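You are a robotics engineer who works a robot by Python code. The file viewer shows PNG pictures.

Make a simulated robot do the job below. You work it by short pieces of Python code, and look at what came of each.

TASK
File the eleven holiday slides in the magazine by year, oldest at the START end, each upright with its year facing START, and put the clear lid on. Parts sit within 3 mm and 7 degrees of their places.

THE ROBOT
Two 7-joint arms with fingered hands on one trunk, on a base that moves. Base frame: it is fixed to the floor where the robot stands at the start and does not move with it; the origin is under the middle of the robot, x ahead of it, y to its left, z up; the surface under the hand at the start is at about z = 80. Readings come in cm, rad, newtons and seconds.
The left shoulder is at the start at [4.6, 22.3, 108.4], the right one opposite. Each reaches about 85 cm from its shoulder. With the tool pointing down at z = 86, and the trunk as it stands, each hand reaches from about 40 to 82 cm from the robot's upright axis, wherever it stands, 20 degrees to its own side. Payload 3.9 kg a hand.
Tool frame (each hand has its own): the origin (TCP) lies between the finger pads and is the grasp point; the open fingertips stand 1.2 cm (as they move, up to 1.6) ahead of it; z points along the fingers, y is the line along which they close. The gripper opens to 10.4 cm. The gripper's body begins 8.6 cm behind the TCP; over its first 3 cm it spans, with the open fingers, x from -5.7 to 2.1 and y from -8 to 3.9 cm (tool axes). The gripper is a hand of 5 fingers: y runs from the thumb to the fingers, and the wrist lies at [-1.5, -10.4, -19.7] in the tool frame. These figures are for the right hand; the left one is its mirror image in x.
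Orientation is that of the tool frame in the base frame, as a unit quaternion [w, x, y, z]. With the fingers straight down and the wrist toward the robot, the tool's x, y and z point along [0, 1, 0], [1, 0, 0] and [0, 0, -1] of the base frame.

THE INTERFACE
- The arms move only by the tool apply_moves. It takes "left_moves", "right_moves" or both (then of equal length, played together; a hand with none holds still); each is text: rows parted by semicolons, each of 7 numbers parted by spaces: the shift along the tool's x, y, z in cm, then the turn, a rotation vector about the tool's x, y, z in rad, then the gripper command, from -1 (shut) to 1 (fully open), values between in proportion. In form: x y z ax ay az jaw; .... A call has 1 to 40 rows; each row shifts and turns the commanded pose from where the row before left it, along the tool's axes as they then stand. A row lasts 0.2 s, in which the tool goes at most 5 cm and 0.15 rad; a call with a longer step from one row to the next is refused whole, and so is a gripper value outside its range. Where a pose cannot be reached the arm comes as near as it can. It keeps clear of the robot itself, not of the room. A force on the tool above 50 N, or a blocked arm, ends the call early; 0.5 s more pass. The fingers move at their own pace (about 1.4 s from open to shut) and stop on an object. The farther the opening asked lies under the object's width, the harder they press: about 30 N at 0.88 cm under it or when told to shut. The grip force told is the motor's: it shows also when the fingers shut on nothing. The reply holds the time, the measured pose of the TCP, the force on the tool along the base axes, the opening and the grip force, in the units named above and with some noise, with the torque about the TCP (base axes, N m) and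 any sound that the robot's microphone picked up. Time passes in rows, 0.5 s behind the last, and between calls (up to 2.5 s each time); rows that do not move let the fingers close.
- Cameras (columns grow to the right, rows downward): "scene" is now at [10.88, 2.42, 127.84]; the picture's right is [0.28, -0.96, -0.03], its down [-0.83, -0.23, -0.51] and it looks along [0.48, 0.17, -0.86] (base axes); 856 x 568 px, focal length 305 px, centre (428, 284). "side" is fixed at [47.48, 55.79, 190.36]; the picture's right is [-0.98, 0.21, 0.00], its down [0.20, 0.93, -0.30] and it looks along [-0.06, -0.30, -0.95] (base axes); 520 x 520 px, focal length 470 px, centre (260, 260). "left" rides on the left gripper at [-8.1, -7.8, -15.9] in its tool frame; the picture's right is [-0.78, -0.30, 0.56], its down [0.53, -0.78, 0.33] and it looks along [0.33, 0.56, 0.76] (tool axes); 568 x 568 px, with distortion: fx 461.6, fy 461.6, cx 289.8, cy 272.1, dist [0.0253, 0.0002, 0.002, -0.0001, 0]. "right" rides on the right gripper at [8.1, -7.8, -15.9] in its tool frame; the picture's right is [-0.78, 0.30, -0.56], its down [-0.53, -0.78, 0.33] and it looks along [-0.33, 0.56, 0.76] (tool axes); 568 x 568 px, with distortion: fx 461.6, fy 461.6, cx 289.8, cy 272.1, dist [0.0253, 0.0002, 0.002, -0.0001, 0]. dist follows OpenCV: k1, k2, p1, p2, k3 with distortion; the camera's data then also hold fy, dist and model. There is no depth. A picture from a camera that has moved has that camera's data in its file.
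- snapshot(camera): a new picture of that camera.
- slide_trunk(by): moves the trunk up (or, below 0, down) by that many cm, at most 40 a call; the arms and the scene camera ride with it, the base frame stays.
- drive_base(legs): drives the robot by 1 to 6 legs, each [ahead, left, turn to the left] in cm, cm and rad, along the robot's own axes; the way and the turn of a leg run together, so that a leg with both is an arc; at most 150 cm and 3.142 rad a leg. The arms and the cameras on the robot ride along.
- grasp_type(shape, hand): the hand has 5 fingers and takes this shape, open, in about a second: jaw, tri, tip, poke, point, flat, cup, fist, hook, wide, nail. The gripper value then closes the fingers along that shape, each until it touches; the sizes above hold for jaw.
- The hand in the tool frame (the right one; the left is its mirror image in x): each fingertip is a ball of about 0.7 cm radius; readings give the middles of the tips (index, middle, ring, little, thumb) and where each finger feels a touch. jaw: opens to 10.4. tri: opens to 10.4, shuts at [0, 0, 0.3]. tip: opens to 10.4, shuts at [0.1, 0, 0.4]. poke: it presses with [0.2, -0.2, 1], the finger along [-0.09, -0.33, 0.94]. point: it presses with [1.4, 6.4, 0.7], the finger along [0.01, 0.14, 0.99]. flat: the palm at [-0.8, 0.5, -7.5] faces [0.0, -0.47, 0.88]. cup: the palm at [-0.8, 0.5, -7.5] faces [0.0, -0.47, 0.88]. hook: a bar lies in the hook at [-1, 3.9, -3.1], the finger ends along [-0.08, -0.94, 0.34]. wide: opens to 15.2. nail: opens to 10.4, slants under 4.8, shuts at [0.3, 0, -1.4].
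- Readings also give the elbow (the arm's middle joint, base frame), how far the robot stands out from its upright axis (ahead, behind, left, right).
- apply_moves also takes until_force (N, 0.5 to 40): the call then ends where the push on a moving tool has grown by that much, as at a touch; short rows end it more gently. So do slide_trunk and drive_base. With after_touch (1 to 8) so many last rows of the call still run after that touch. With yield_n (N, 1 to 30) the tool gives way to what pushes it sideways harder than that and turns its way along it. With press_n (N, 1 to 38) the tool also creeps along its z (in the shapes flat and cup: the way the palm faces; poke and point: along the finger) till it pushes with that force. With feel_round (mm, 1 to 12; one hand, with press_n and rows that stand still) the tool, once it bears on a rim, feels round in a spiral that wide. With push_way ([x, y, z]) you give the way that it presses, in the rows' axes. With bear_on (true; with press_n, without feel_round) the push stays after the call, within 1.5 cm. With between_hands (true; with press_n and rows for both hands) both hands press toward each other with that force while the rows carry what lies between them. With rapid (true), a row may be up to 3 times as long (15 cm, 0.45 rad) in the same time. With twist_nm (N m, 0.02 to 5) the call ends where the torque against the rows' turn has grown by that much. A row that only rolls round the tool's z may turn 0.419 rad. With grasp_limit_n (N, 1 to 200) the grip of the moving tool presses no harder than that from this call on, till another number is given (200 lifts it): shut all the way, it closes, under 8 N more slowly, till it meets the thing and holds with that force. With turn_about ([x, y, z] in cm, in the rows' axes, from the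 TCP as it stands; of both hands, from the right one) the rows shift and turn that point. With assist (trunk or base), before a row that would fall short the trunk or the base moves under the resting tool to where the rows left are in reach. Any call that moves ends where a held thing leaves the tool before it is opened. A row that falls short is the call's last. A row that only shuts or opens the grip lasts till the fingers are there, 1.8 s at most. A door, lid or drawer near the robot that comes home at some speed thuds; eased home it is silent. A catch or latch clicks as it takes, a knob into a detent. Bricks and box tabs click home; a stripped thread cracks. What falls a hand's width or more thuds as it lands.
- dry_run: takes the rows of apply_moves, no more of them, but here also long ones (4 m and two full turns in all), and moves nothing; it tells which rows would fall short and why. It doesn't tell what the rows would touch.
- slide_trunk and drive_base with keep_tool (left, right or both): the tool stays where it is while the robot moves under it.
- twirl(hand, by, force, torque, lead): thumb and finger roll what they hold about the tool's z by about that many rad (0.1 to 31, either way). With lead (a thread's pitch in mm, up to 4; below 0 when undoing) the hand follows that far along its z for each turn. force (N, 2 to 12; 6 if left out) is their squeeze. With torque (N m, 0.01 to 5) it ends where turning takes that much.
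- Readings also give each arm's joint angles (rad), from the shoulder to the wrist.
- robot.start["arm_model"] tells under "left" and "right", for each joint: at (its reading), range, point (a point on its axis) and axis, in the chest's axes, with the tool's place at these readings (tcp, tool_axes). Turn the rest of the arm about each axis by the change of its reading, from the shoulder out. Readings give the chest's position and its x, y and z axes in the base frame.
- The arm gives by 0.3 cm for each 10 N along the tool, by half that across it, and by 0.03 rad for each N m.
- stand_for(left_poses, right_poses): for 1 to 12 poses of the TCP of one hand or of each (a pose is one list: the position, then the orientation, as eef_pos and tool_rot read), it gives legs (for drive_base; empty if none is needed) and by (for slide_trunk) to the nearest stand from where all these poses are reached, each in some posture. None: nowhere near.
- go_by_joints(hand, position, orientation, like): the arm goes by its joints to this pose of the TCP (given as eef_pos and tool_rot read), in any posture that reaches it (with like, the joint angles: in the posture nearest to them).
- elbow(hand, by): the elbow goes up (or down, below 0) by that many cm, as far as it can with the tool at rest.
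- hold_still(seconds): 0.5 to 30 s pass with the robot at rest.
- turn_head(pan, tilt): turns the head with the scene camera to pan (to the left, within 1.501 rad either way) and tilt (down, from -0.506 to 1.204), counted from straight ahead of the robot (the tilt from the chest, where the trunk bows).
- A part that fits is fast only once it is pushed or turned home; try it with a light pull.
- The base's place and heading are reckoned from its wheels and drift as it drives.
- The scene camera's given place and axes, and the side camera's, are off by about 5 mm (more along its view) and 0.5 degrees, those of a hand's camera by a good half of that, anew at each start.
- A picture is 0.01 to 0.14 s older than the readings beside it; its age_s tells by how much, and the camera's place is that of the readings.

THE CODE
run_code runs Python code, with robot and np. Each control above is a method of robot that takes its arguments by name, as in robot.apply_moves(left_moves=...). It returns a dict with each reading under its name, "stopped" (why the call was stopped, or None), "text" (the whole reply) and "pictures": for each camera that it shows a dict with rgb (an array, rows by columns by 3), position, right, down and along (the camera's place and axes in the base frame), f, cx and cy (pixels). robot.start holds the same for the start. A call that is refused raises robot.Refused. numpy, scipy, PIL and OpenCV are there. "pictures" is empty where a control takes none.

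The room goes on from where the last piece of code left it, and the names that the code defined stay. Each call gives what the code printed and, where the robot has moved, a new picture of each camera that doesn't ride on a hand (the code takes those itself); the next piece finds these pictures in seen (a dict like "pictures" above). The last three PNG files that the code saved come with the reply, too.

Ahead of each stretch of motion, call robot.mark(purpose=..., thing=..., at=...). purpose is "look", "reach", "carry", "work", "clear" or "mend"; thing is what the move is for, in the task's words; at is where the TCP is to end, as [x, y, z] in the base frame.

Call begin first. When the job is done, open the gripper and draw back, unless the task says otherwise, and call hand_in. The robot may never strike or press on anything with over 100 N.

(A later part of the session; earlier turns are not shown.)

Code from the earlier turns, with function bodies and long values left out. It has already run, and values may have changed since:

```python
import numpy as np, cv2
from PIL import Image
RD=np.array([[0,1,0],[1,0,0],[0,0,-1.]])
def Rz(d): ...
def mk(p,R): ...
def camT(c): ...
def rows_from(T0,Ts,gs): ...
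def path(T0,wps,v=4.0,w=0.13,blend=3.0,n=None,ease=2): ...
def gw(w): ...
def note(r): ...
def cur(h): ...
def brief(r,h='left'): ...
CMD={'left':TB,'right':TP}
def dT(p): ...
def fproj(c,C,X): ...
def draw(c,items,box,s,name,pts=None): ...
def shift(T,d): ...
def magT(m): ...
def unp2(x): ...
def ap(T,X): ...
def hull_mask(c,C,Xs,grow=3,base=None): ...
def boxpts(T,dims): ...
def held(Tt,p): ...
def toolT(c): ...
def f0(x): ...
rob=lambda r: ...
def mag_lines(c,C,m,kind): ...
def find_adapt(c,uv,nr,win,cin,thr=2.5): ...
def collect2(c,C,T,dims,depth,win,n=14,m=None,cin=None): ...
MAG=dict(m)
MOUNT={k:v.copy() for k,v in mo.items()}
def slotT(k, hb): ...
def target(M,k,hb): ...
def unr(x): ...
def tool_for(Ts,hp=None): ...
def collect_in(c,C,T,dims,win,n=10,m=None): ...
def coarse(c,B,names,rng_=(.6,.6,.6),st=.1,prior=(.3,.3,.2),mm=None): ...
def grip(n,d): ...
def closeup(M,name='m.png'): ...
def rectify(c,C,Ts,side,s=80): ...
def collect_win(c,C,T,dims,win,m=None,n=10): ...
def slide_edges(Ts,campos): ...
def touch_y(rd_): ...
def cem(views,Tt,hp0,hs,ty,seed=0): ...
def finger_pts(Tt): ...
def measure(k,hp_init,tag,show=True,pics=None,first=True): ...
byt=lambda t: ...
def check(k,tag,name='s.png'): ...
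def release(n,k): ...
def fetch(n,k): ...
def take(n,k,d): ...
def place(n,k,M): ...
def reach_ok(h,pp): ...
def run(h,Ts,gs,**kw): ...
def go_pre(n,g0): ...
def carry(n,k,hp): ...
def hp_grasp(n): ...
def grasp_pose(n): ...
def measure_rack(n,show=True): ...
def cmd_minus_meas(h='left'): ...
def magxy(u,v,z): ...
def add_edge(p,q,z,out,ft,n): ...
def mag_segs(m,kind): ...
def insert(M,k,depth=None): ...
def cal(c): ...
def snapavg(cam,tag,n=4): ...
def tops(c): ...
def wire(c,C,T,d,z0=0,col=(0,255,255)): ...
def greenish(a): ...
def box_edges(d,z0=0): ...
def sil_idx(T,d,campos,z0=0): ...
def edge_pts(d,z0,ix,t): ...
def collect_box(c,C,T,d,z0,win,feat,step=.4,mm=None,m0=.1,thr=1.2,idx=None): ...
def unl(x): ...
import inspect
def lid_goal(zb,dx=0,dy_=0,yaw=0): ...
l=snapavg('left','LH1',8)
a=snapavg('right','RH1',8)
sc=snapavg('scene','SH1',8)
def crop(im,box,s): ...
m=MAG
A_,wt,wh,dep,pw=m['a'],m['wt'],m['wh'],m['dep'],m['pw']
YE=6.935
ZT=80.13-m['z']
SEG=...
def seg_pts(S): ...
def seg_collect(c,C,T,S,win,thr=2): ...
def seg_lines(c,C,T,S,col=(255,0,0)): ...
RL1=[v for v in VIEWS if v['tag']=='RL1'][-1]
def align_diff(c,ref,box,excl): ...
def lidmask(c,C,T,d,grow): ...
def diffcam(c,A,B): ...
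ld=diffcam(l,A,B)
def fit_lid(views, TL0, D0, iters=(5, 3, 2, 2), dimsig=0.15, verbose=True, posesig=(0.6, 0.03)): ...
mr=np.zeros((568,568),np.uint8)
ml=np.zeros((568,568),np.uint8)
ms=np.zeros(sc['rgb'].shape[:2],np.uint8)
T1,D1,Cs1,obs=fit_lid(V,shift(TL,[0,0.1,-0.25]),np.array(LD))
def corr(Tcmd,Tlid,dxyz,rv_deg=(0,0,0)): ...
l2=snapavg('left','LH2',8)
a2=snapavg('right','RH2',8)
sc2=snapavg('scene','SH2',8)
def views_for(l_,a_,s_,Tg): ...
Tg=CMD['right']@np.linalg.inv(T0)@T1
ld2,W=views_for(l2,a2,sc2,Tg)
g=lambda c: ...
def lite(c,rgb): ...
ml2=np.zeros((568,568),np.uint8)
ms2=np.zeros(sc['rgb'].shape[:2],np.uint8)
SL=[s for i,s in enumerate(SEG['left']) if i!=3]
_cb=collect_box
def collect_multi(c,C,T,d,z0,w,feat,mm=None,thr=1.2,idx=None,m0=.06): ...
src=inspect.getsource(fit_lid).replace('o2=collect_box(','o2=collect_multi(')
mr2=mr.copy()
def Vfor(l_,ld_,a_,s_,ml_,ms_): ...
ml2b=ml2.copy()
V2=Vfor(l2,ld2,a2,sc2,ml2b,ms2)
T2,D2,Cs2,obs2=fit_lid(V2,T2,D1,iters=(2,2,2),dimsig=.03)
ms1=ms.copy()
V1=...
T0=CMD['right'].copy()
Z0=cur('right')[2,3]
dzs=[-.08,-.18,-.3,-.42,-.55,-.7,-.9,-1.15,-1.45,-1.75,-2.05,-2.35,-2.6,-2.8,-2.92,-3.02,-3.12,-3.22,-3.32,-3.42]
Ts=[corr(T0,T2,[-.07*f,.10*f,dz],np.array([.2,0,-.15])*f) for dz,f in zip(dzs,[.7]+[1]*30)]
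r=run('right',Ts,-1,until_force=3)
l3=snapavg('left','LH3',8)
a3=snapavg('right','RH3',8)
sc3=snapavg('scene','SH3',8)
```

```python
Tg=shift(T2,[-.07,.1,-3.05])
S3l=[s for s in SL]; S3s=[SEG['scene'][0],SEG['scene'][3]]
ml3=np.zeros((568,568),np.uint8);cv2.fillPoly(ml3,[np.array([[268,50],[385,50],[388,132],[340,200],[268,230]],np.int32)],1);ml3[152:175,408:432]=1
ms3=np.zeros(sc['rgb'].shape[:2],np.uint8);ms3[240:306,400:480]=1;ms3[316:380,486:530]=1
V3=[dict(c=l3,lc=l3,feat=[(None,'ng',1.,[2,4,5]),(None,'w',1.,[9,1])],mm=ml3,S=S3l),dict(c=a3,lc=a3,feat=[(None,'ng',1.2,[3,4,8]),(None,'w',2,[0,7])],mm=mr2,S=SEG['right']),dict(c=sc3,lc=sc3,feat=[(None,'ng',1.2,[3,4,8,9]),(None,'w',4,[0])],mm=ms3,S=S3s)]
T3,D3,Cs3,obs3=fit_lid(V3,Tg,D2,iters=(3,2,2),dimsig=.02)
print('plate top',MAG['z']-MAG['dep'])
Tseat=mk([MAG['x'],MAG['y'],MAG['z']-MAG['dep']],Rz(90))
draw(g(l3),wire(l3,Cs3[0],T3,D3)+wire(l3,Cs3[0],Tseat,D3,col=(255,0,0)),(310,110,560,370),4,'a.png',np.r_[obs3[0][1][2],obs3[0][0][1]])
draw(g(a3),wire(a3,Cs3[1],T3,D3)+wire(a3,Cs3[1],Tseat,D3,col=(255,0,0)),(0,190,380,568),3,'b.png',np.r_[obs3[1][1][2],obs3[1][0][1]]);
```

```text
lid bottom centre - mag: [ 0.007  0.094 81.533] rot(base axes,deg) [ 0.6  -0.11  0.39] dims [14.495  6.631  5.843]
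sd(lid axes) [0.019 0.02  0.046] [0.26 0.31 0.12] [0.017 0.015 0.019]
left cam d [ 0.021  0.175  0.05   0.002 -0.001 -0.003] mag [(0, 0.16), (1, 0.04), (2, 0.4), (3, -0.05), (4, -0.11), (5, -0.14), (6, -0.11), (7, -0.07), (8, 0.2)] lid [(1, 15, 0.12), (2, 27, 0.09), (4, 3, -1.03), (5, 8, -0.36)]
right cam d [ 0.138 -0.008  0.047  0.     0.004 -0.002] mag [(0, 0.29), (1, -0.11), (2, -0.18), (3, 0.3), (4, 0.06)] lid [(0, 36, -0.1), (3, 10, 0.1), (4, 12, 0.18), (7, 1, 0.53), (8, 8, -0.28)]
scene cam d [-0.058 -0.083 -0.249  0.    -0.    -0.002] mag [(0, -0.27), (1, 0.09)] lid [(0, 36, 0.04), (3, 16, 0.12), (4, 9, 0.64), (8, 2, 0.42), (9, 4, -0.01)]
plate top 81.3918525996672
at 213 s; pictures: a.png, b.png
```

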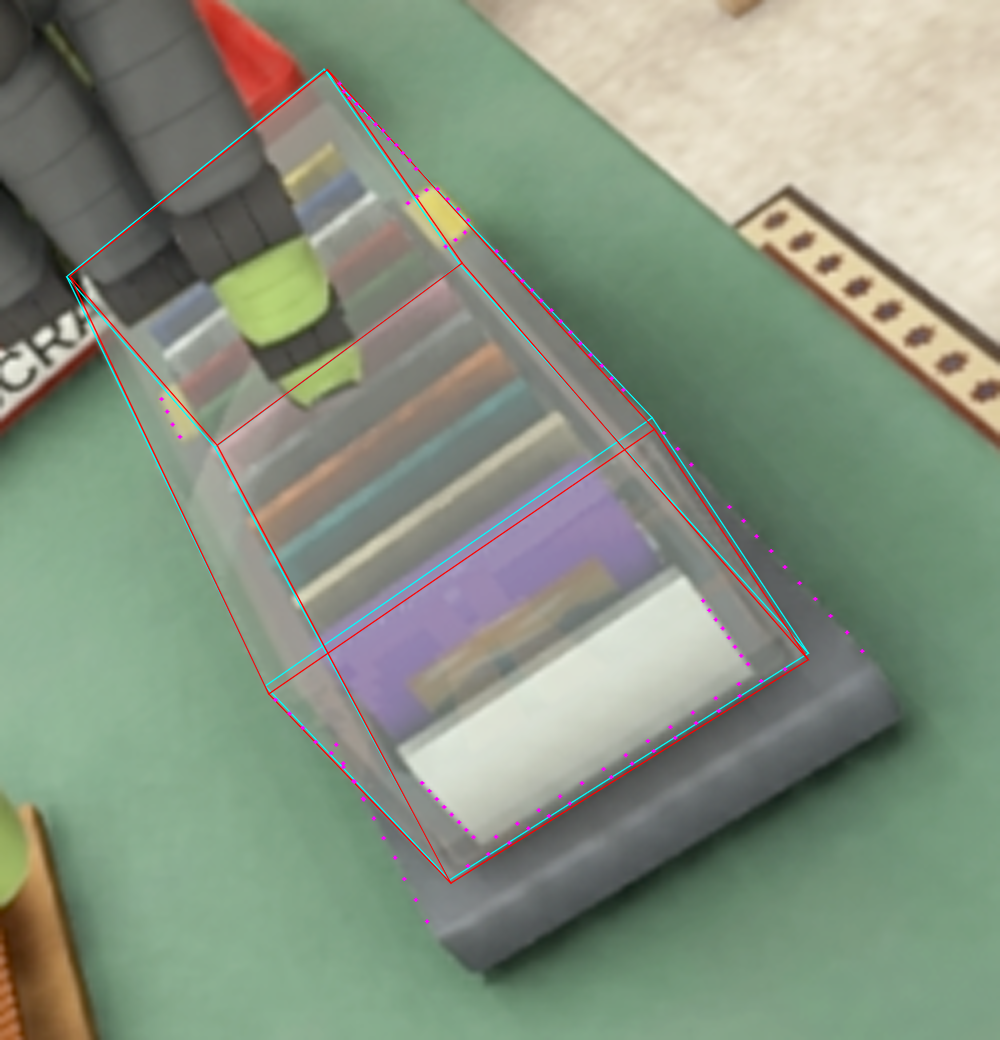

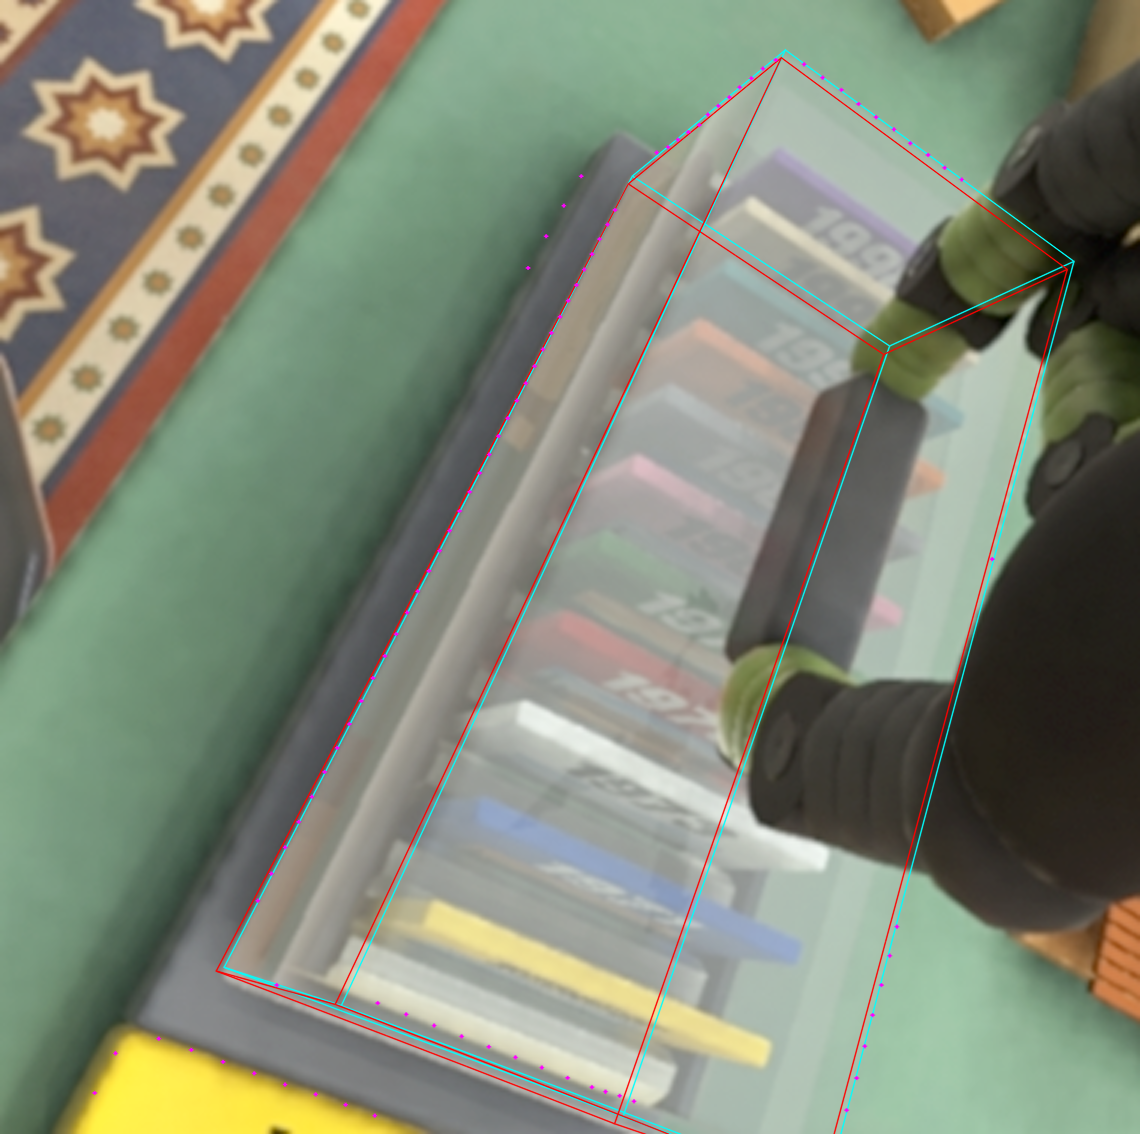

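```python
robot.mark(purpose='work',thing='clear lid',at=[29.3,7.35,88.8])
z0=cur('right')[2,3]
r=note(robot.apply_moves(right_moves=';'.join(['0 0 0 0 0 0 -1']*8),press_n=12))
print('\n'.join(x for x in r['text'].split('\n') if not x.startswith('left')))
print('sank',z0-cur('right')[2,3]); CMD['right']=cur('right')
l4=snapavg('left','LH4',8); a4=snapavg('right','RH4',8)
draw(g(l4),[],(310,110,560,370),4,'a.png'); draw(g(a4),[],(0,190,380,568),3,'b.png');
```

```text
clock: 214.8
right_eef_pos: [29.25, 7.6, 88.91]
right_tool_rot: [0.006, 0.001, 1.0, 0.0]
right_wrist_force: [0.1, -3.9, 11.0]
right_mean force: [0.26, -2.89, 9.41]
right_torque: [-0.03, 0.03, -0.02]
right_gripper_width: 3.71
right_grasp_force: 15.4
right_shape: tip
right_fingertips: [[-0.08, 2.47, 0.37], [-0.91, -0.19, -5.78], [-2.56, -0.36, -6.52], [-3.74, -0.45, -6.94], [-0.02, -2.74, 0.33]]
right_touch: [[0.06, 2.11, 0.35], -, -, -, [0.0, -2.25, 0.31]]
right_joint angles: [1.831, 0.382, -1.723, 2.157, -1.684, 0.785, -2.871]
right_elbow: [35.2, -32.52, 112.66]
right joints allow a turn about the tool's z of: [6.283, 0.0]
trunk travel left (down, up): [-20.8, 18.3]
robot x, y, heading: [0.2, 0.04, -0.006]
stands out: [43.2, 41.8, 58.6, 38.8]
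chest position: [-0.64, 0.09, 109.38]
chest axes: [[0.9939, -0.0001, -0.1102], [0.0, 1.0, -0.0008], [0.1102, 0.0008, 0.9939]]
head pan, tilt: [0.29, 0.923]
sank 0.060000000000002274
at 215 s; pictures: scene, side, a.png, b.png
```

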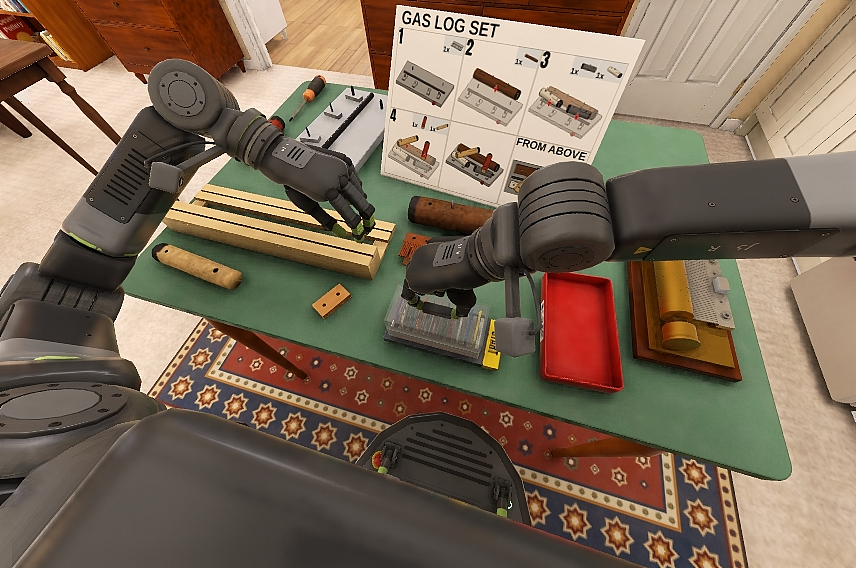

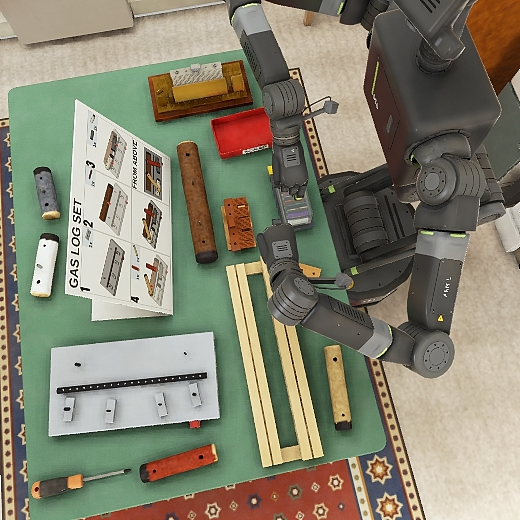

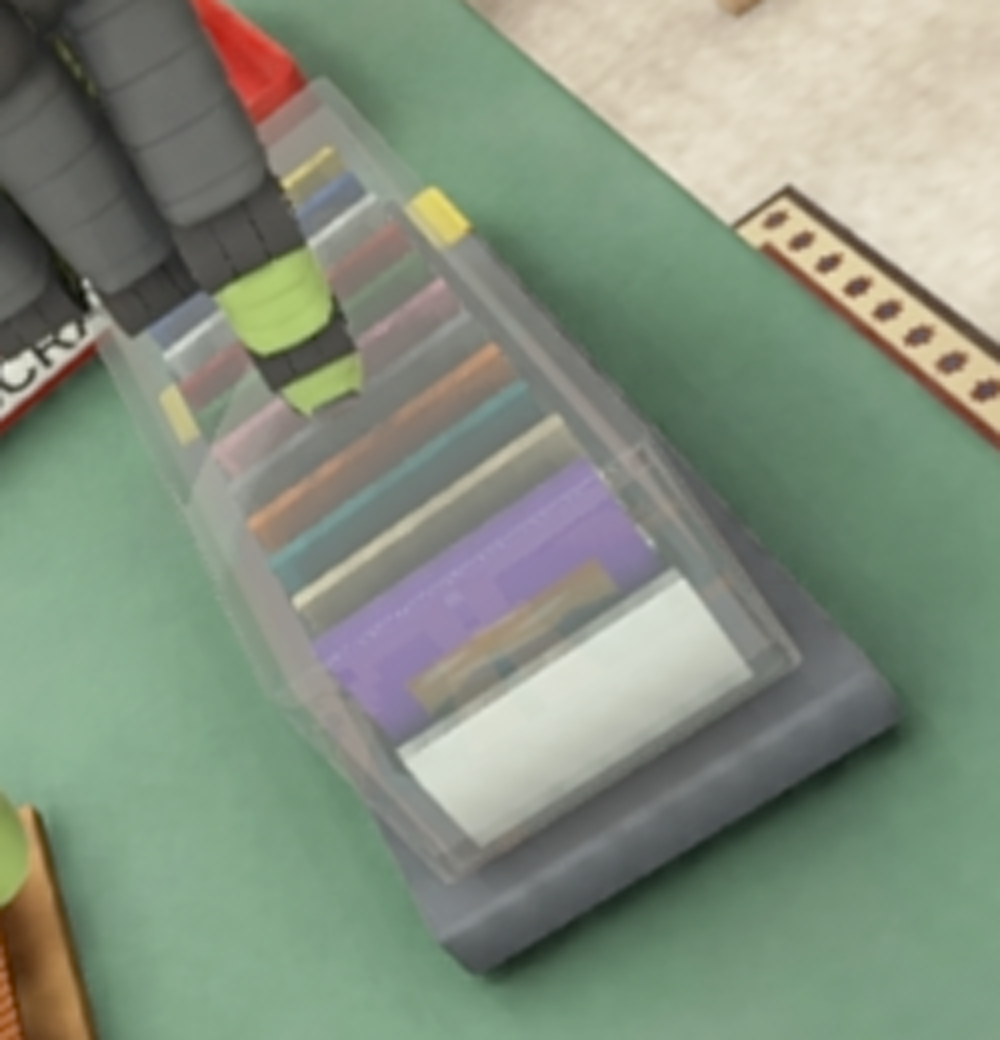

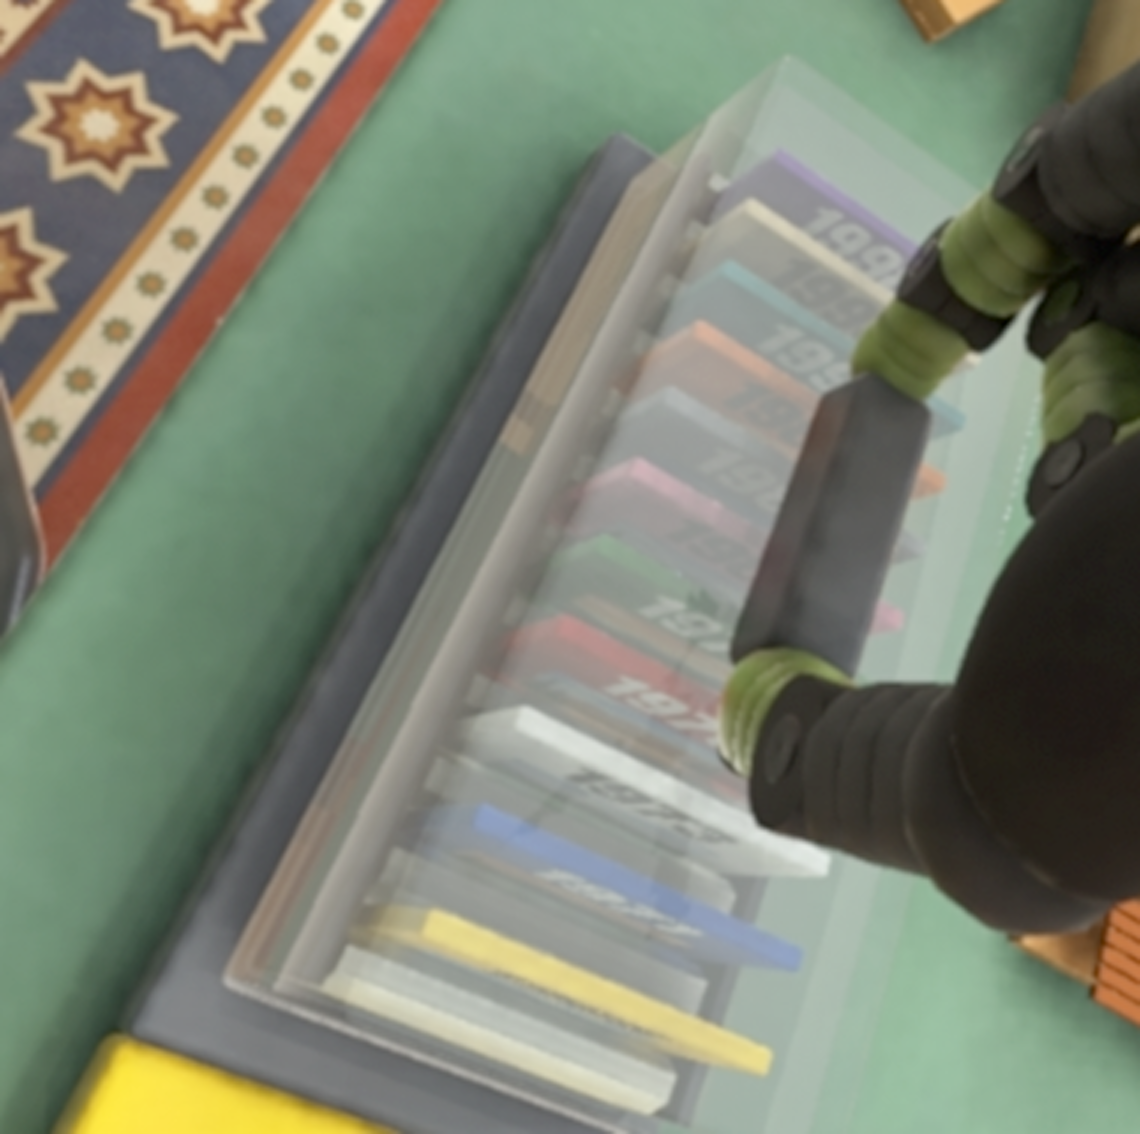

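```python
sc4=snapavg('scene','SH4',8)
V4=[dict(c=l4,lc=l4,feat=[(None,'ng',1.,[2,5]),(None,'w',1.,[9,1])],mm=ml3,S=S3l),dict(c=a4,lc=a4,feat=[(None,'ng',1.2,[3,4,8]),(None,'w',2,[0,7])],mm=mr2,S=SEG['right']),dict(c=sc4,lc=sc4,feat=[(None,'ng',1.2,[3,4,8,9]),(None,'w',4,[0])],mm=ms3,S=S3s)]
T4,D4,Cs4,obs4=fit_lid(V4,shift(Tseat,[0,.05,0]),D2,iters=(3,2,2),dimsig=.02)
q=robot.snapshot(camera='left');print(q.get('right_wrist_force'),q.get('right_eef_pos'))
Tr=CMD['right'];Tl=CMD['left'];print(Tl.round(2))
pr=path(Tr,[shift(Tr,[0,0,5]),mk([32,-6,101],Rz(78)@RD)],v=2.5,w=.1,blend=3)
pl=path(Tl,[shift(Tl,[0.5,7,7])],n=len(pr))
print(len(pr),reach_ok('right',pr),reach_ok('left',pl))
```

```text
lid bottom centre - mag: [ 0.048  0.163 81.541] rot(base axes,deg) [0.47 0.02 0.27] dims [14.481  6.63   5.849]
sd(lid axes) [0.016 0.022 0.046] [0.27 0.32 0.13] [0.017 0.016 0.019]
left cam d [ 0.033  0.181  0.035  0.002 -0.001 -0.004] mag [(0, 0.12), (1, 0.02), (2, 0.38), (3, -0.03), (4, -0.26), (5, -0.11), (6, -0.22), (7, -0.14), (8, 0.23)] lid [(1, 16, 0.04), (2, 26, -0.85), (5, 9, -0.16)]
right cam d [ 0.099 -0.005  0.017 -0.     0.005 -0.   ] mag [(0, 0.12), (1, -0.11), (2, -0.26), (3, 0.28), (4, -0.28)] lid [(0, 36, -0.21), (3, 10, 0.26), (4, 12, 0.17), (7, 3, 0.61), (8, 6, -0.35)]
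scene cam d [-0.068 -0.098 -0.329  0.    -0.    -0.002] mag [(0, -0.37), (1, 0.13)] lid [(0, 36, 0.0), (3, 16, 0.25), (4, 9, 0.63), (8, 2, 0.41), (9, 5, 0.14)]
None None
[[ 1.   -0.05 -0.01 36.  ]
 [-0.05 -0.95 -0.32 22.5 ]
 [ 0.01  0.32 -0.95 93.5 ]
 [ 0.    0.    0.    1.  ]]
11 True True
at 215 s; pictures: scene, side
```

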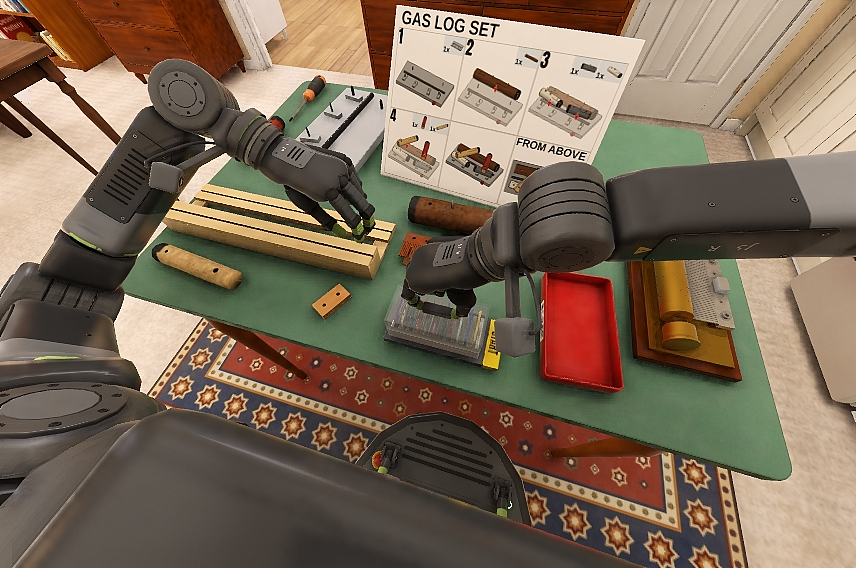

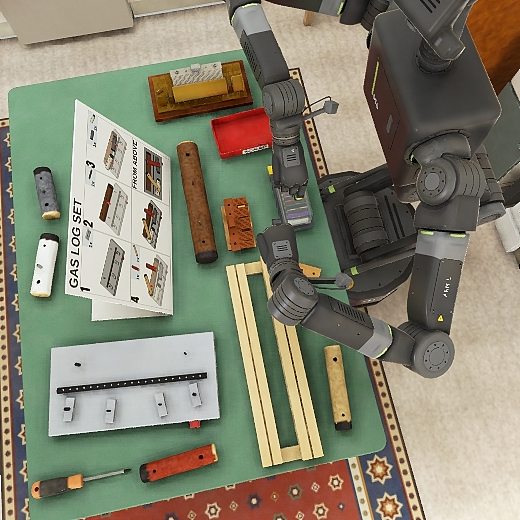

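```python
robot.mark(purpose='clear',thing='clear lid',at=[32,-6,101])
Tr=CMD['right'];Tl=CMD['left']
rel=[shift(Tr,[0,0,.12]),shift(Tr,[0,0,.25]),shift(Tr,[0,0,.3]),shift(Tr,[0,0,.35])]
r=run('right',rel,[gw(3.6),gw(6.0),gw(6.0),gw(6.0)]); brief(r,'right'); print([x for x in r['text'].split('\n') if 'right_touch' in x or 'sound' in x.lower() or 'right_fingertips' in x])
if r['right_gripper_width']>5.0 and not r['stopped']:
    Tr=CMD['right']
    pr=path(Tr,[shift(Tr,[0,0,5]),mk([32,-6,101],Rz(78)@RD)],v=2.5,w=.1,blend=3)
    pl=path(Tl,[shift(Tl,[0.5,7,7])],n=len(pr));n=len(pr)
    gr=[gw(6.0)]*3+[1]*(n-3);gl=[gw(2.2)]*2+[1]*(n-2)
    r=note(robot.apply_moves(right_moves=rows_from(Tr,pr,gr),left_moves=rows_from(Tl,pl,gl)))
    CMD['right']=pr[-1];CMD['left']=pl[-1];brief(r,'right');brief(r,'left');print([x for x in r['text'].split('\n') if 'touch' in x or 'sound' in x.lower()])
    l5=snapavg('left','LF',8); a5=snapavg('right','RF',8); sc5=snapavg('scene','SF',8)
    draw(g(l5),[],(0,0,568,568),2,'a.png'); draw(g(a5),[],(0,0,568,568),2,'b.png'); draw(g(sc5),[],(360,260,530,380),7,'c.png')
```

```text
t 216.1 stopped: None | right [29.16  7.6  88.8 ] [ 0.005  0.001  1.    -0.002] F [-0.8, -1.3, 0.6] w 5.85 g 0.1 q [ 1.827  0.382 -1.724  2.159 -1.686  0.789 -2.869]
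['right_fingertips: [[0.02, 3.64, 0.42], [-0.92, -0.36, -5.2], [-2.49, -0.59, -6.18], [-3.63, -0.69, -6.66], [-0.06, -3.83, 0.34]]']
t 219.1 stopped: None | right [ 32.2   -6.05 100.39] [-0.004  0.107  0.994 -0.001] F [-0.1, 0.0, 1.1] w 9.05 g 0.1 q [ 1.868  0.853 -1.339  2.251 -1.292  1.136 -3.042]
t 219.1 stopped: None | left [ 36.15  29.46 100.33] [ 0.159  0.987 -0.026  0.004] F [0.5, -1.2, 1.0] w 9.63 g 0.2 q [ 0.813  1.138 -0.18   1.792  2.238 -1.698 -0.934]
[]
at 222 s; pictures: scene, side, a.png, b.png, c.png
```

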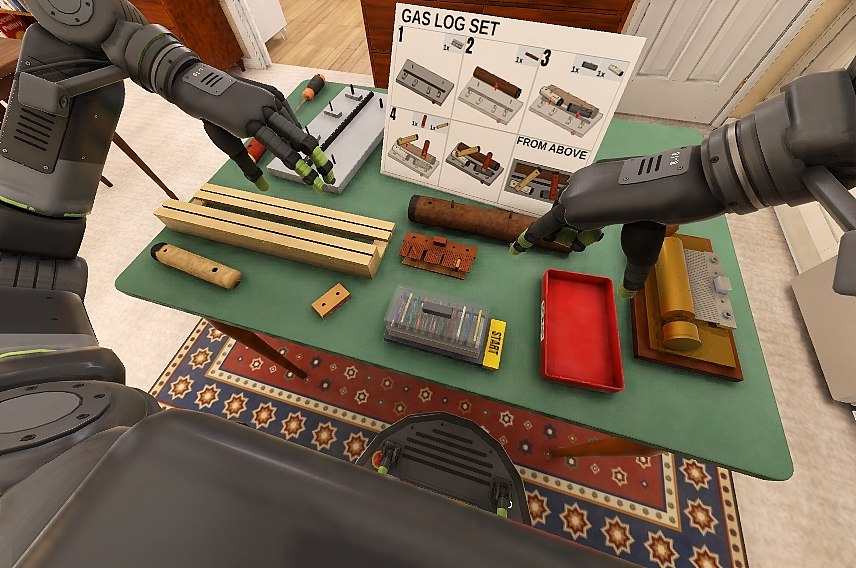

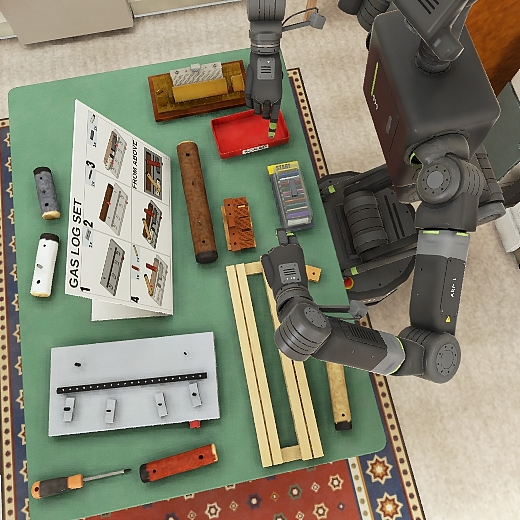

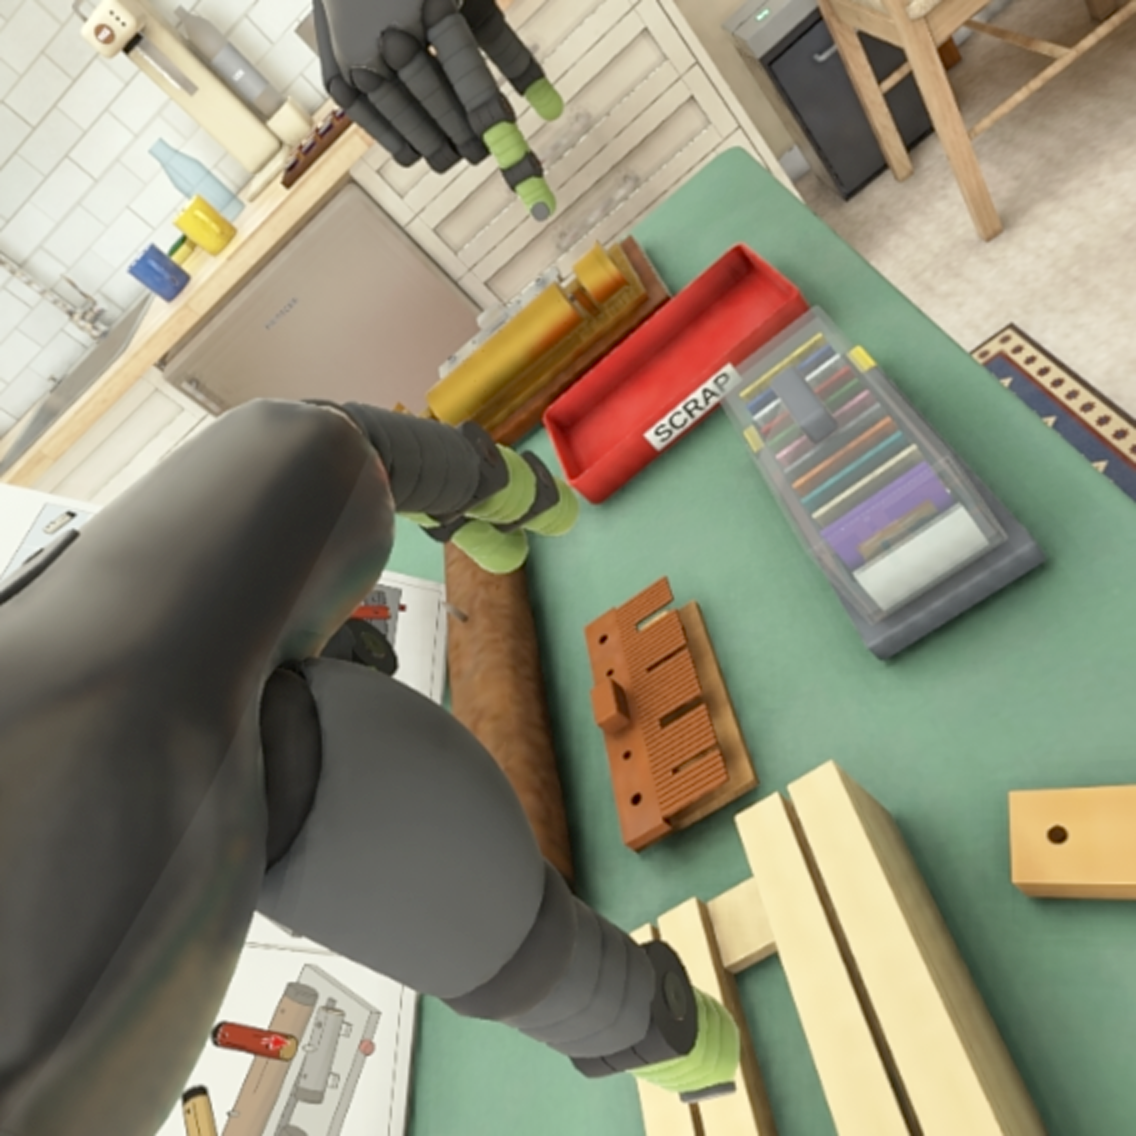

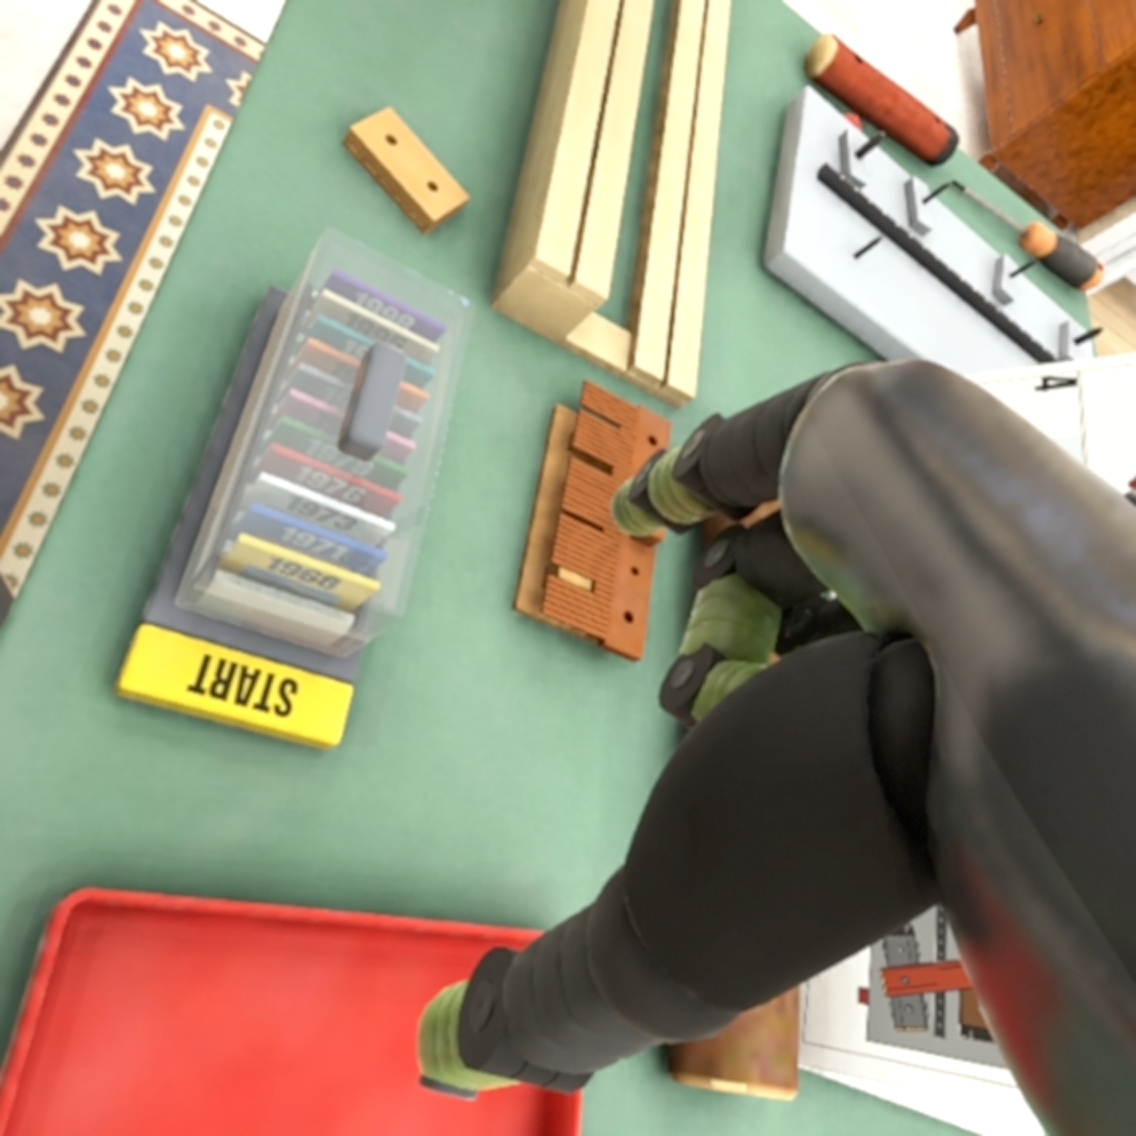

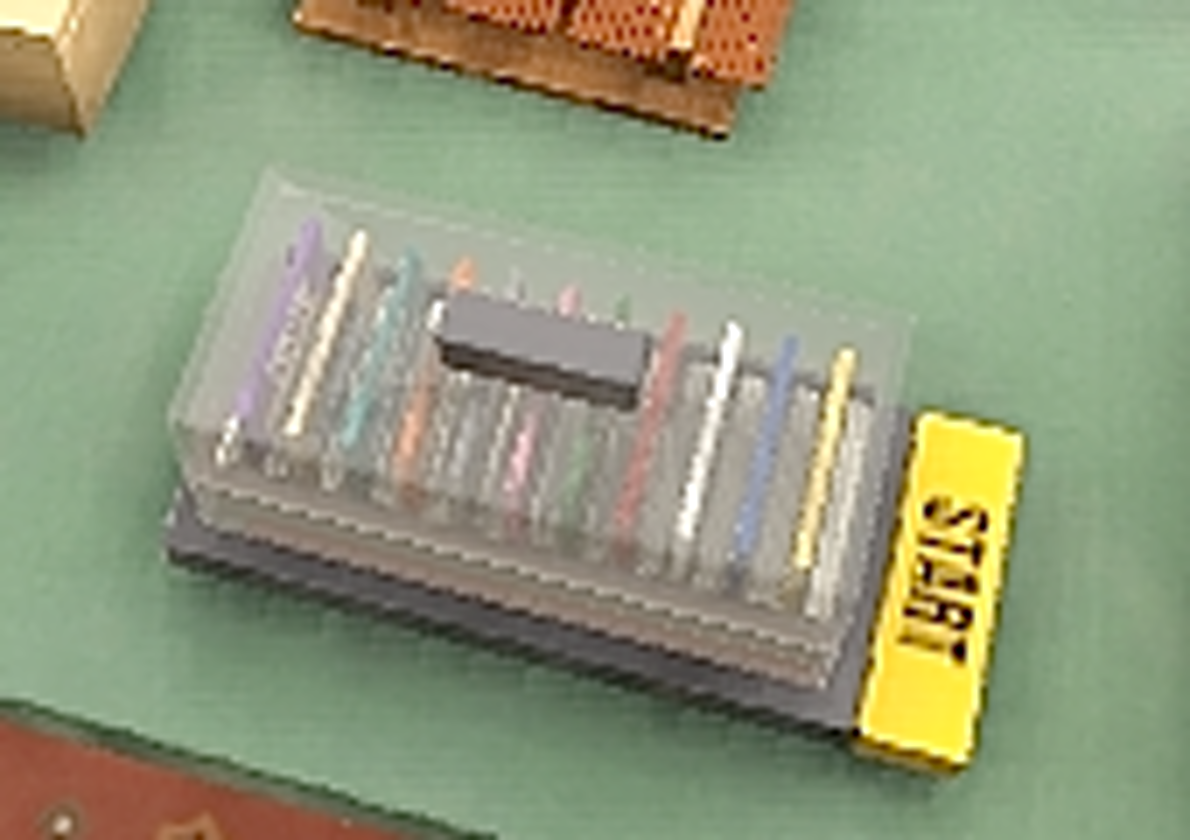

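```python
S5r=[((-pw+.4,-m['py0'],-dep),(pw-.4,-m['py0'],-dep),(0,1,0),'y',12),((pw,-m['py0']-.3,-dep),(pw,-m['sy0']+.3,-dep),(1,0,0),'y',5),((-pw,-m['py0']+.4,ZT),(-pw,m['py1']-.4,ZT),(-1,0,0),'ng',20),
     ((-A_+.3,-YE,-dep),(A_-.3,-YE,-dep),(0,-1,0),'w',8),((A_,-YE,-.8),(A_,-YE,-dep+.3),(1,0,0),'w',4),((-pw+.5,-m['sy0'],ZT),(pw-.5,-m['sy0'],ZT),(0,-1,0),'y',8)]
S5s=[SEG['scene'][0],SEG['scene'][1],SEG['scene'][2],SEG['scene'][3]]
Cr5=camT(a5)@dT(MOUNT['right']);print(sil_idx(Tseat,D2,Cr5[:3,3]))
V5=[dict(c=l5,lc=l5,feat=[(None,'ng',1.,[2,4,5,8]),(None,'w',1.,[1])],S=SL),dict(c=a5,lc=a5,feat=[(None,'ng',1.2,[3,4,8,10]),(None,'w',2,[0,7])],S=S5r[:5]),dict(c=sc5,lc=sc5,feat=[(None,'ng',1.2,[3,4,8]),(None,'w',4,[0])],S=S5s)]
T5,D5,Cs5,obs5=fit_lid(V5,Tseat,D2,iters=(3,2,2),dimsig=.02)
draw(g(l5),wire(l5,Cs5[0],Tseat,D2,col=(255,0,0)),(345,140,535,340),5.5,'a.png',np.r_[obs5[0][1][2],obs5[0][0][1]])
draw(a5,wire(a5,Cs5[1],Tseat,D2,col=(255,0,0)),(45,100,250,385),4,'b.png',np.r_[obs5[1][1][2],obs5[1][0][1]])
s0=robot.start['pictures']['side']['rgb'];s1=snapavg('side','end')['rgb']
Image.fromarray(cv2.resize(np.hstack([s0,s1]),None,fx=1.6,fy=1.6,interpolation=cv2.INTER_CUBIC)).save('c.png')
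```

```text
[0, 3, 4, 7, 8, 11]
lid bottom centre - mag: [-0.007 -0.027 81.609] rot(base axes,deg) [ 0.65 -0.36  0.38] dims [14.503  6.619  5.831]
sd(lid axes) [0.045 0.024 0.051] [0.31 0.64 0.16] [0.018 0.016 0.019]
left cam d [ 0.077  0.249  0.118  0.003 -0.001 -0.002] mag [(0, 0.27), (1, 0.08), (2, 0.31), (3, -0.13), (4, -0.19), (5, -0.52), (6, -0.38), (7, -0.22), (8, 0.41)] lid [(1, 16, 0.46), (2, 31, -0.01), (4, 3, -1.18), (5, 6, -1.02), (8, 30, -0.54)]
right cam d [-0.024  0.115 -0.201  0.     0.    -0.001] mag [(0, 0.3), (1, -0.26), (2, -0.43), (3, 0.15), (4, 0.09)] lid [(0, 36, -0.15), (3, 16, 0.21), (4, 12, 0.34), (7, 16, 0.22), (8, 36, 0.02)]
scene cam d [ 0.008 -0.042 -0.159 -0.     0.    -0.001] mag [(0, 0.01), (1, 0.06), (2, 0.03), (3, 0.17)] lid [(0, 36, 0.16), (3, 16, -0.2), (4, 8, 0.49), (8, 36, 0.5)]
at 224 s; pictures: a.png, b.png, c.png
```

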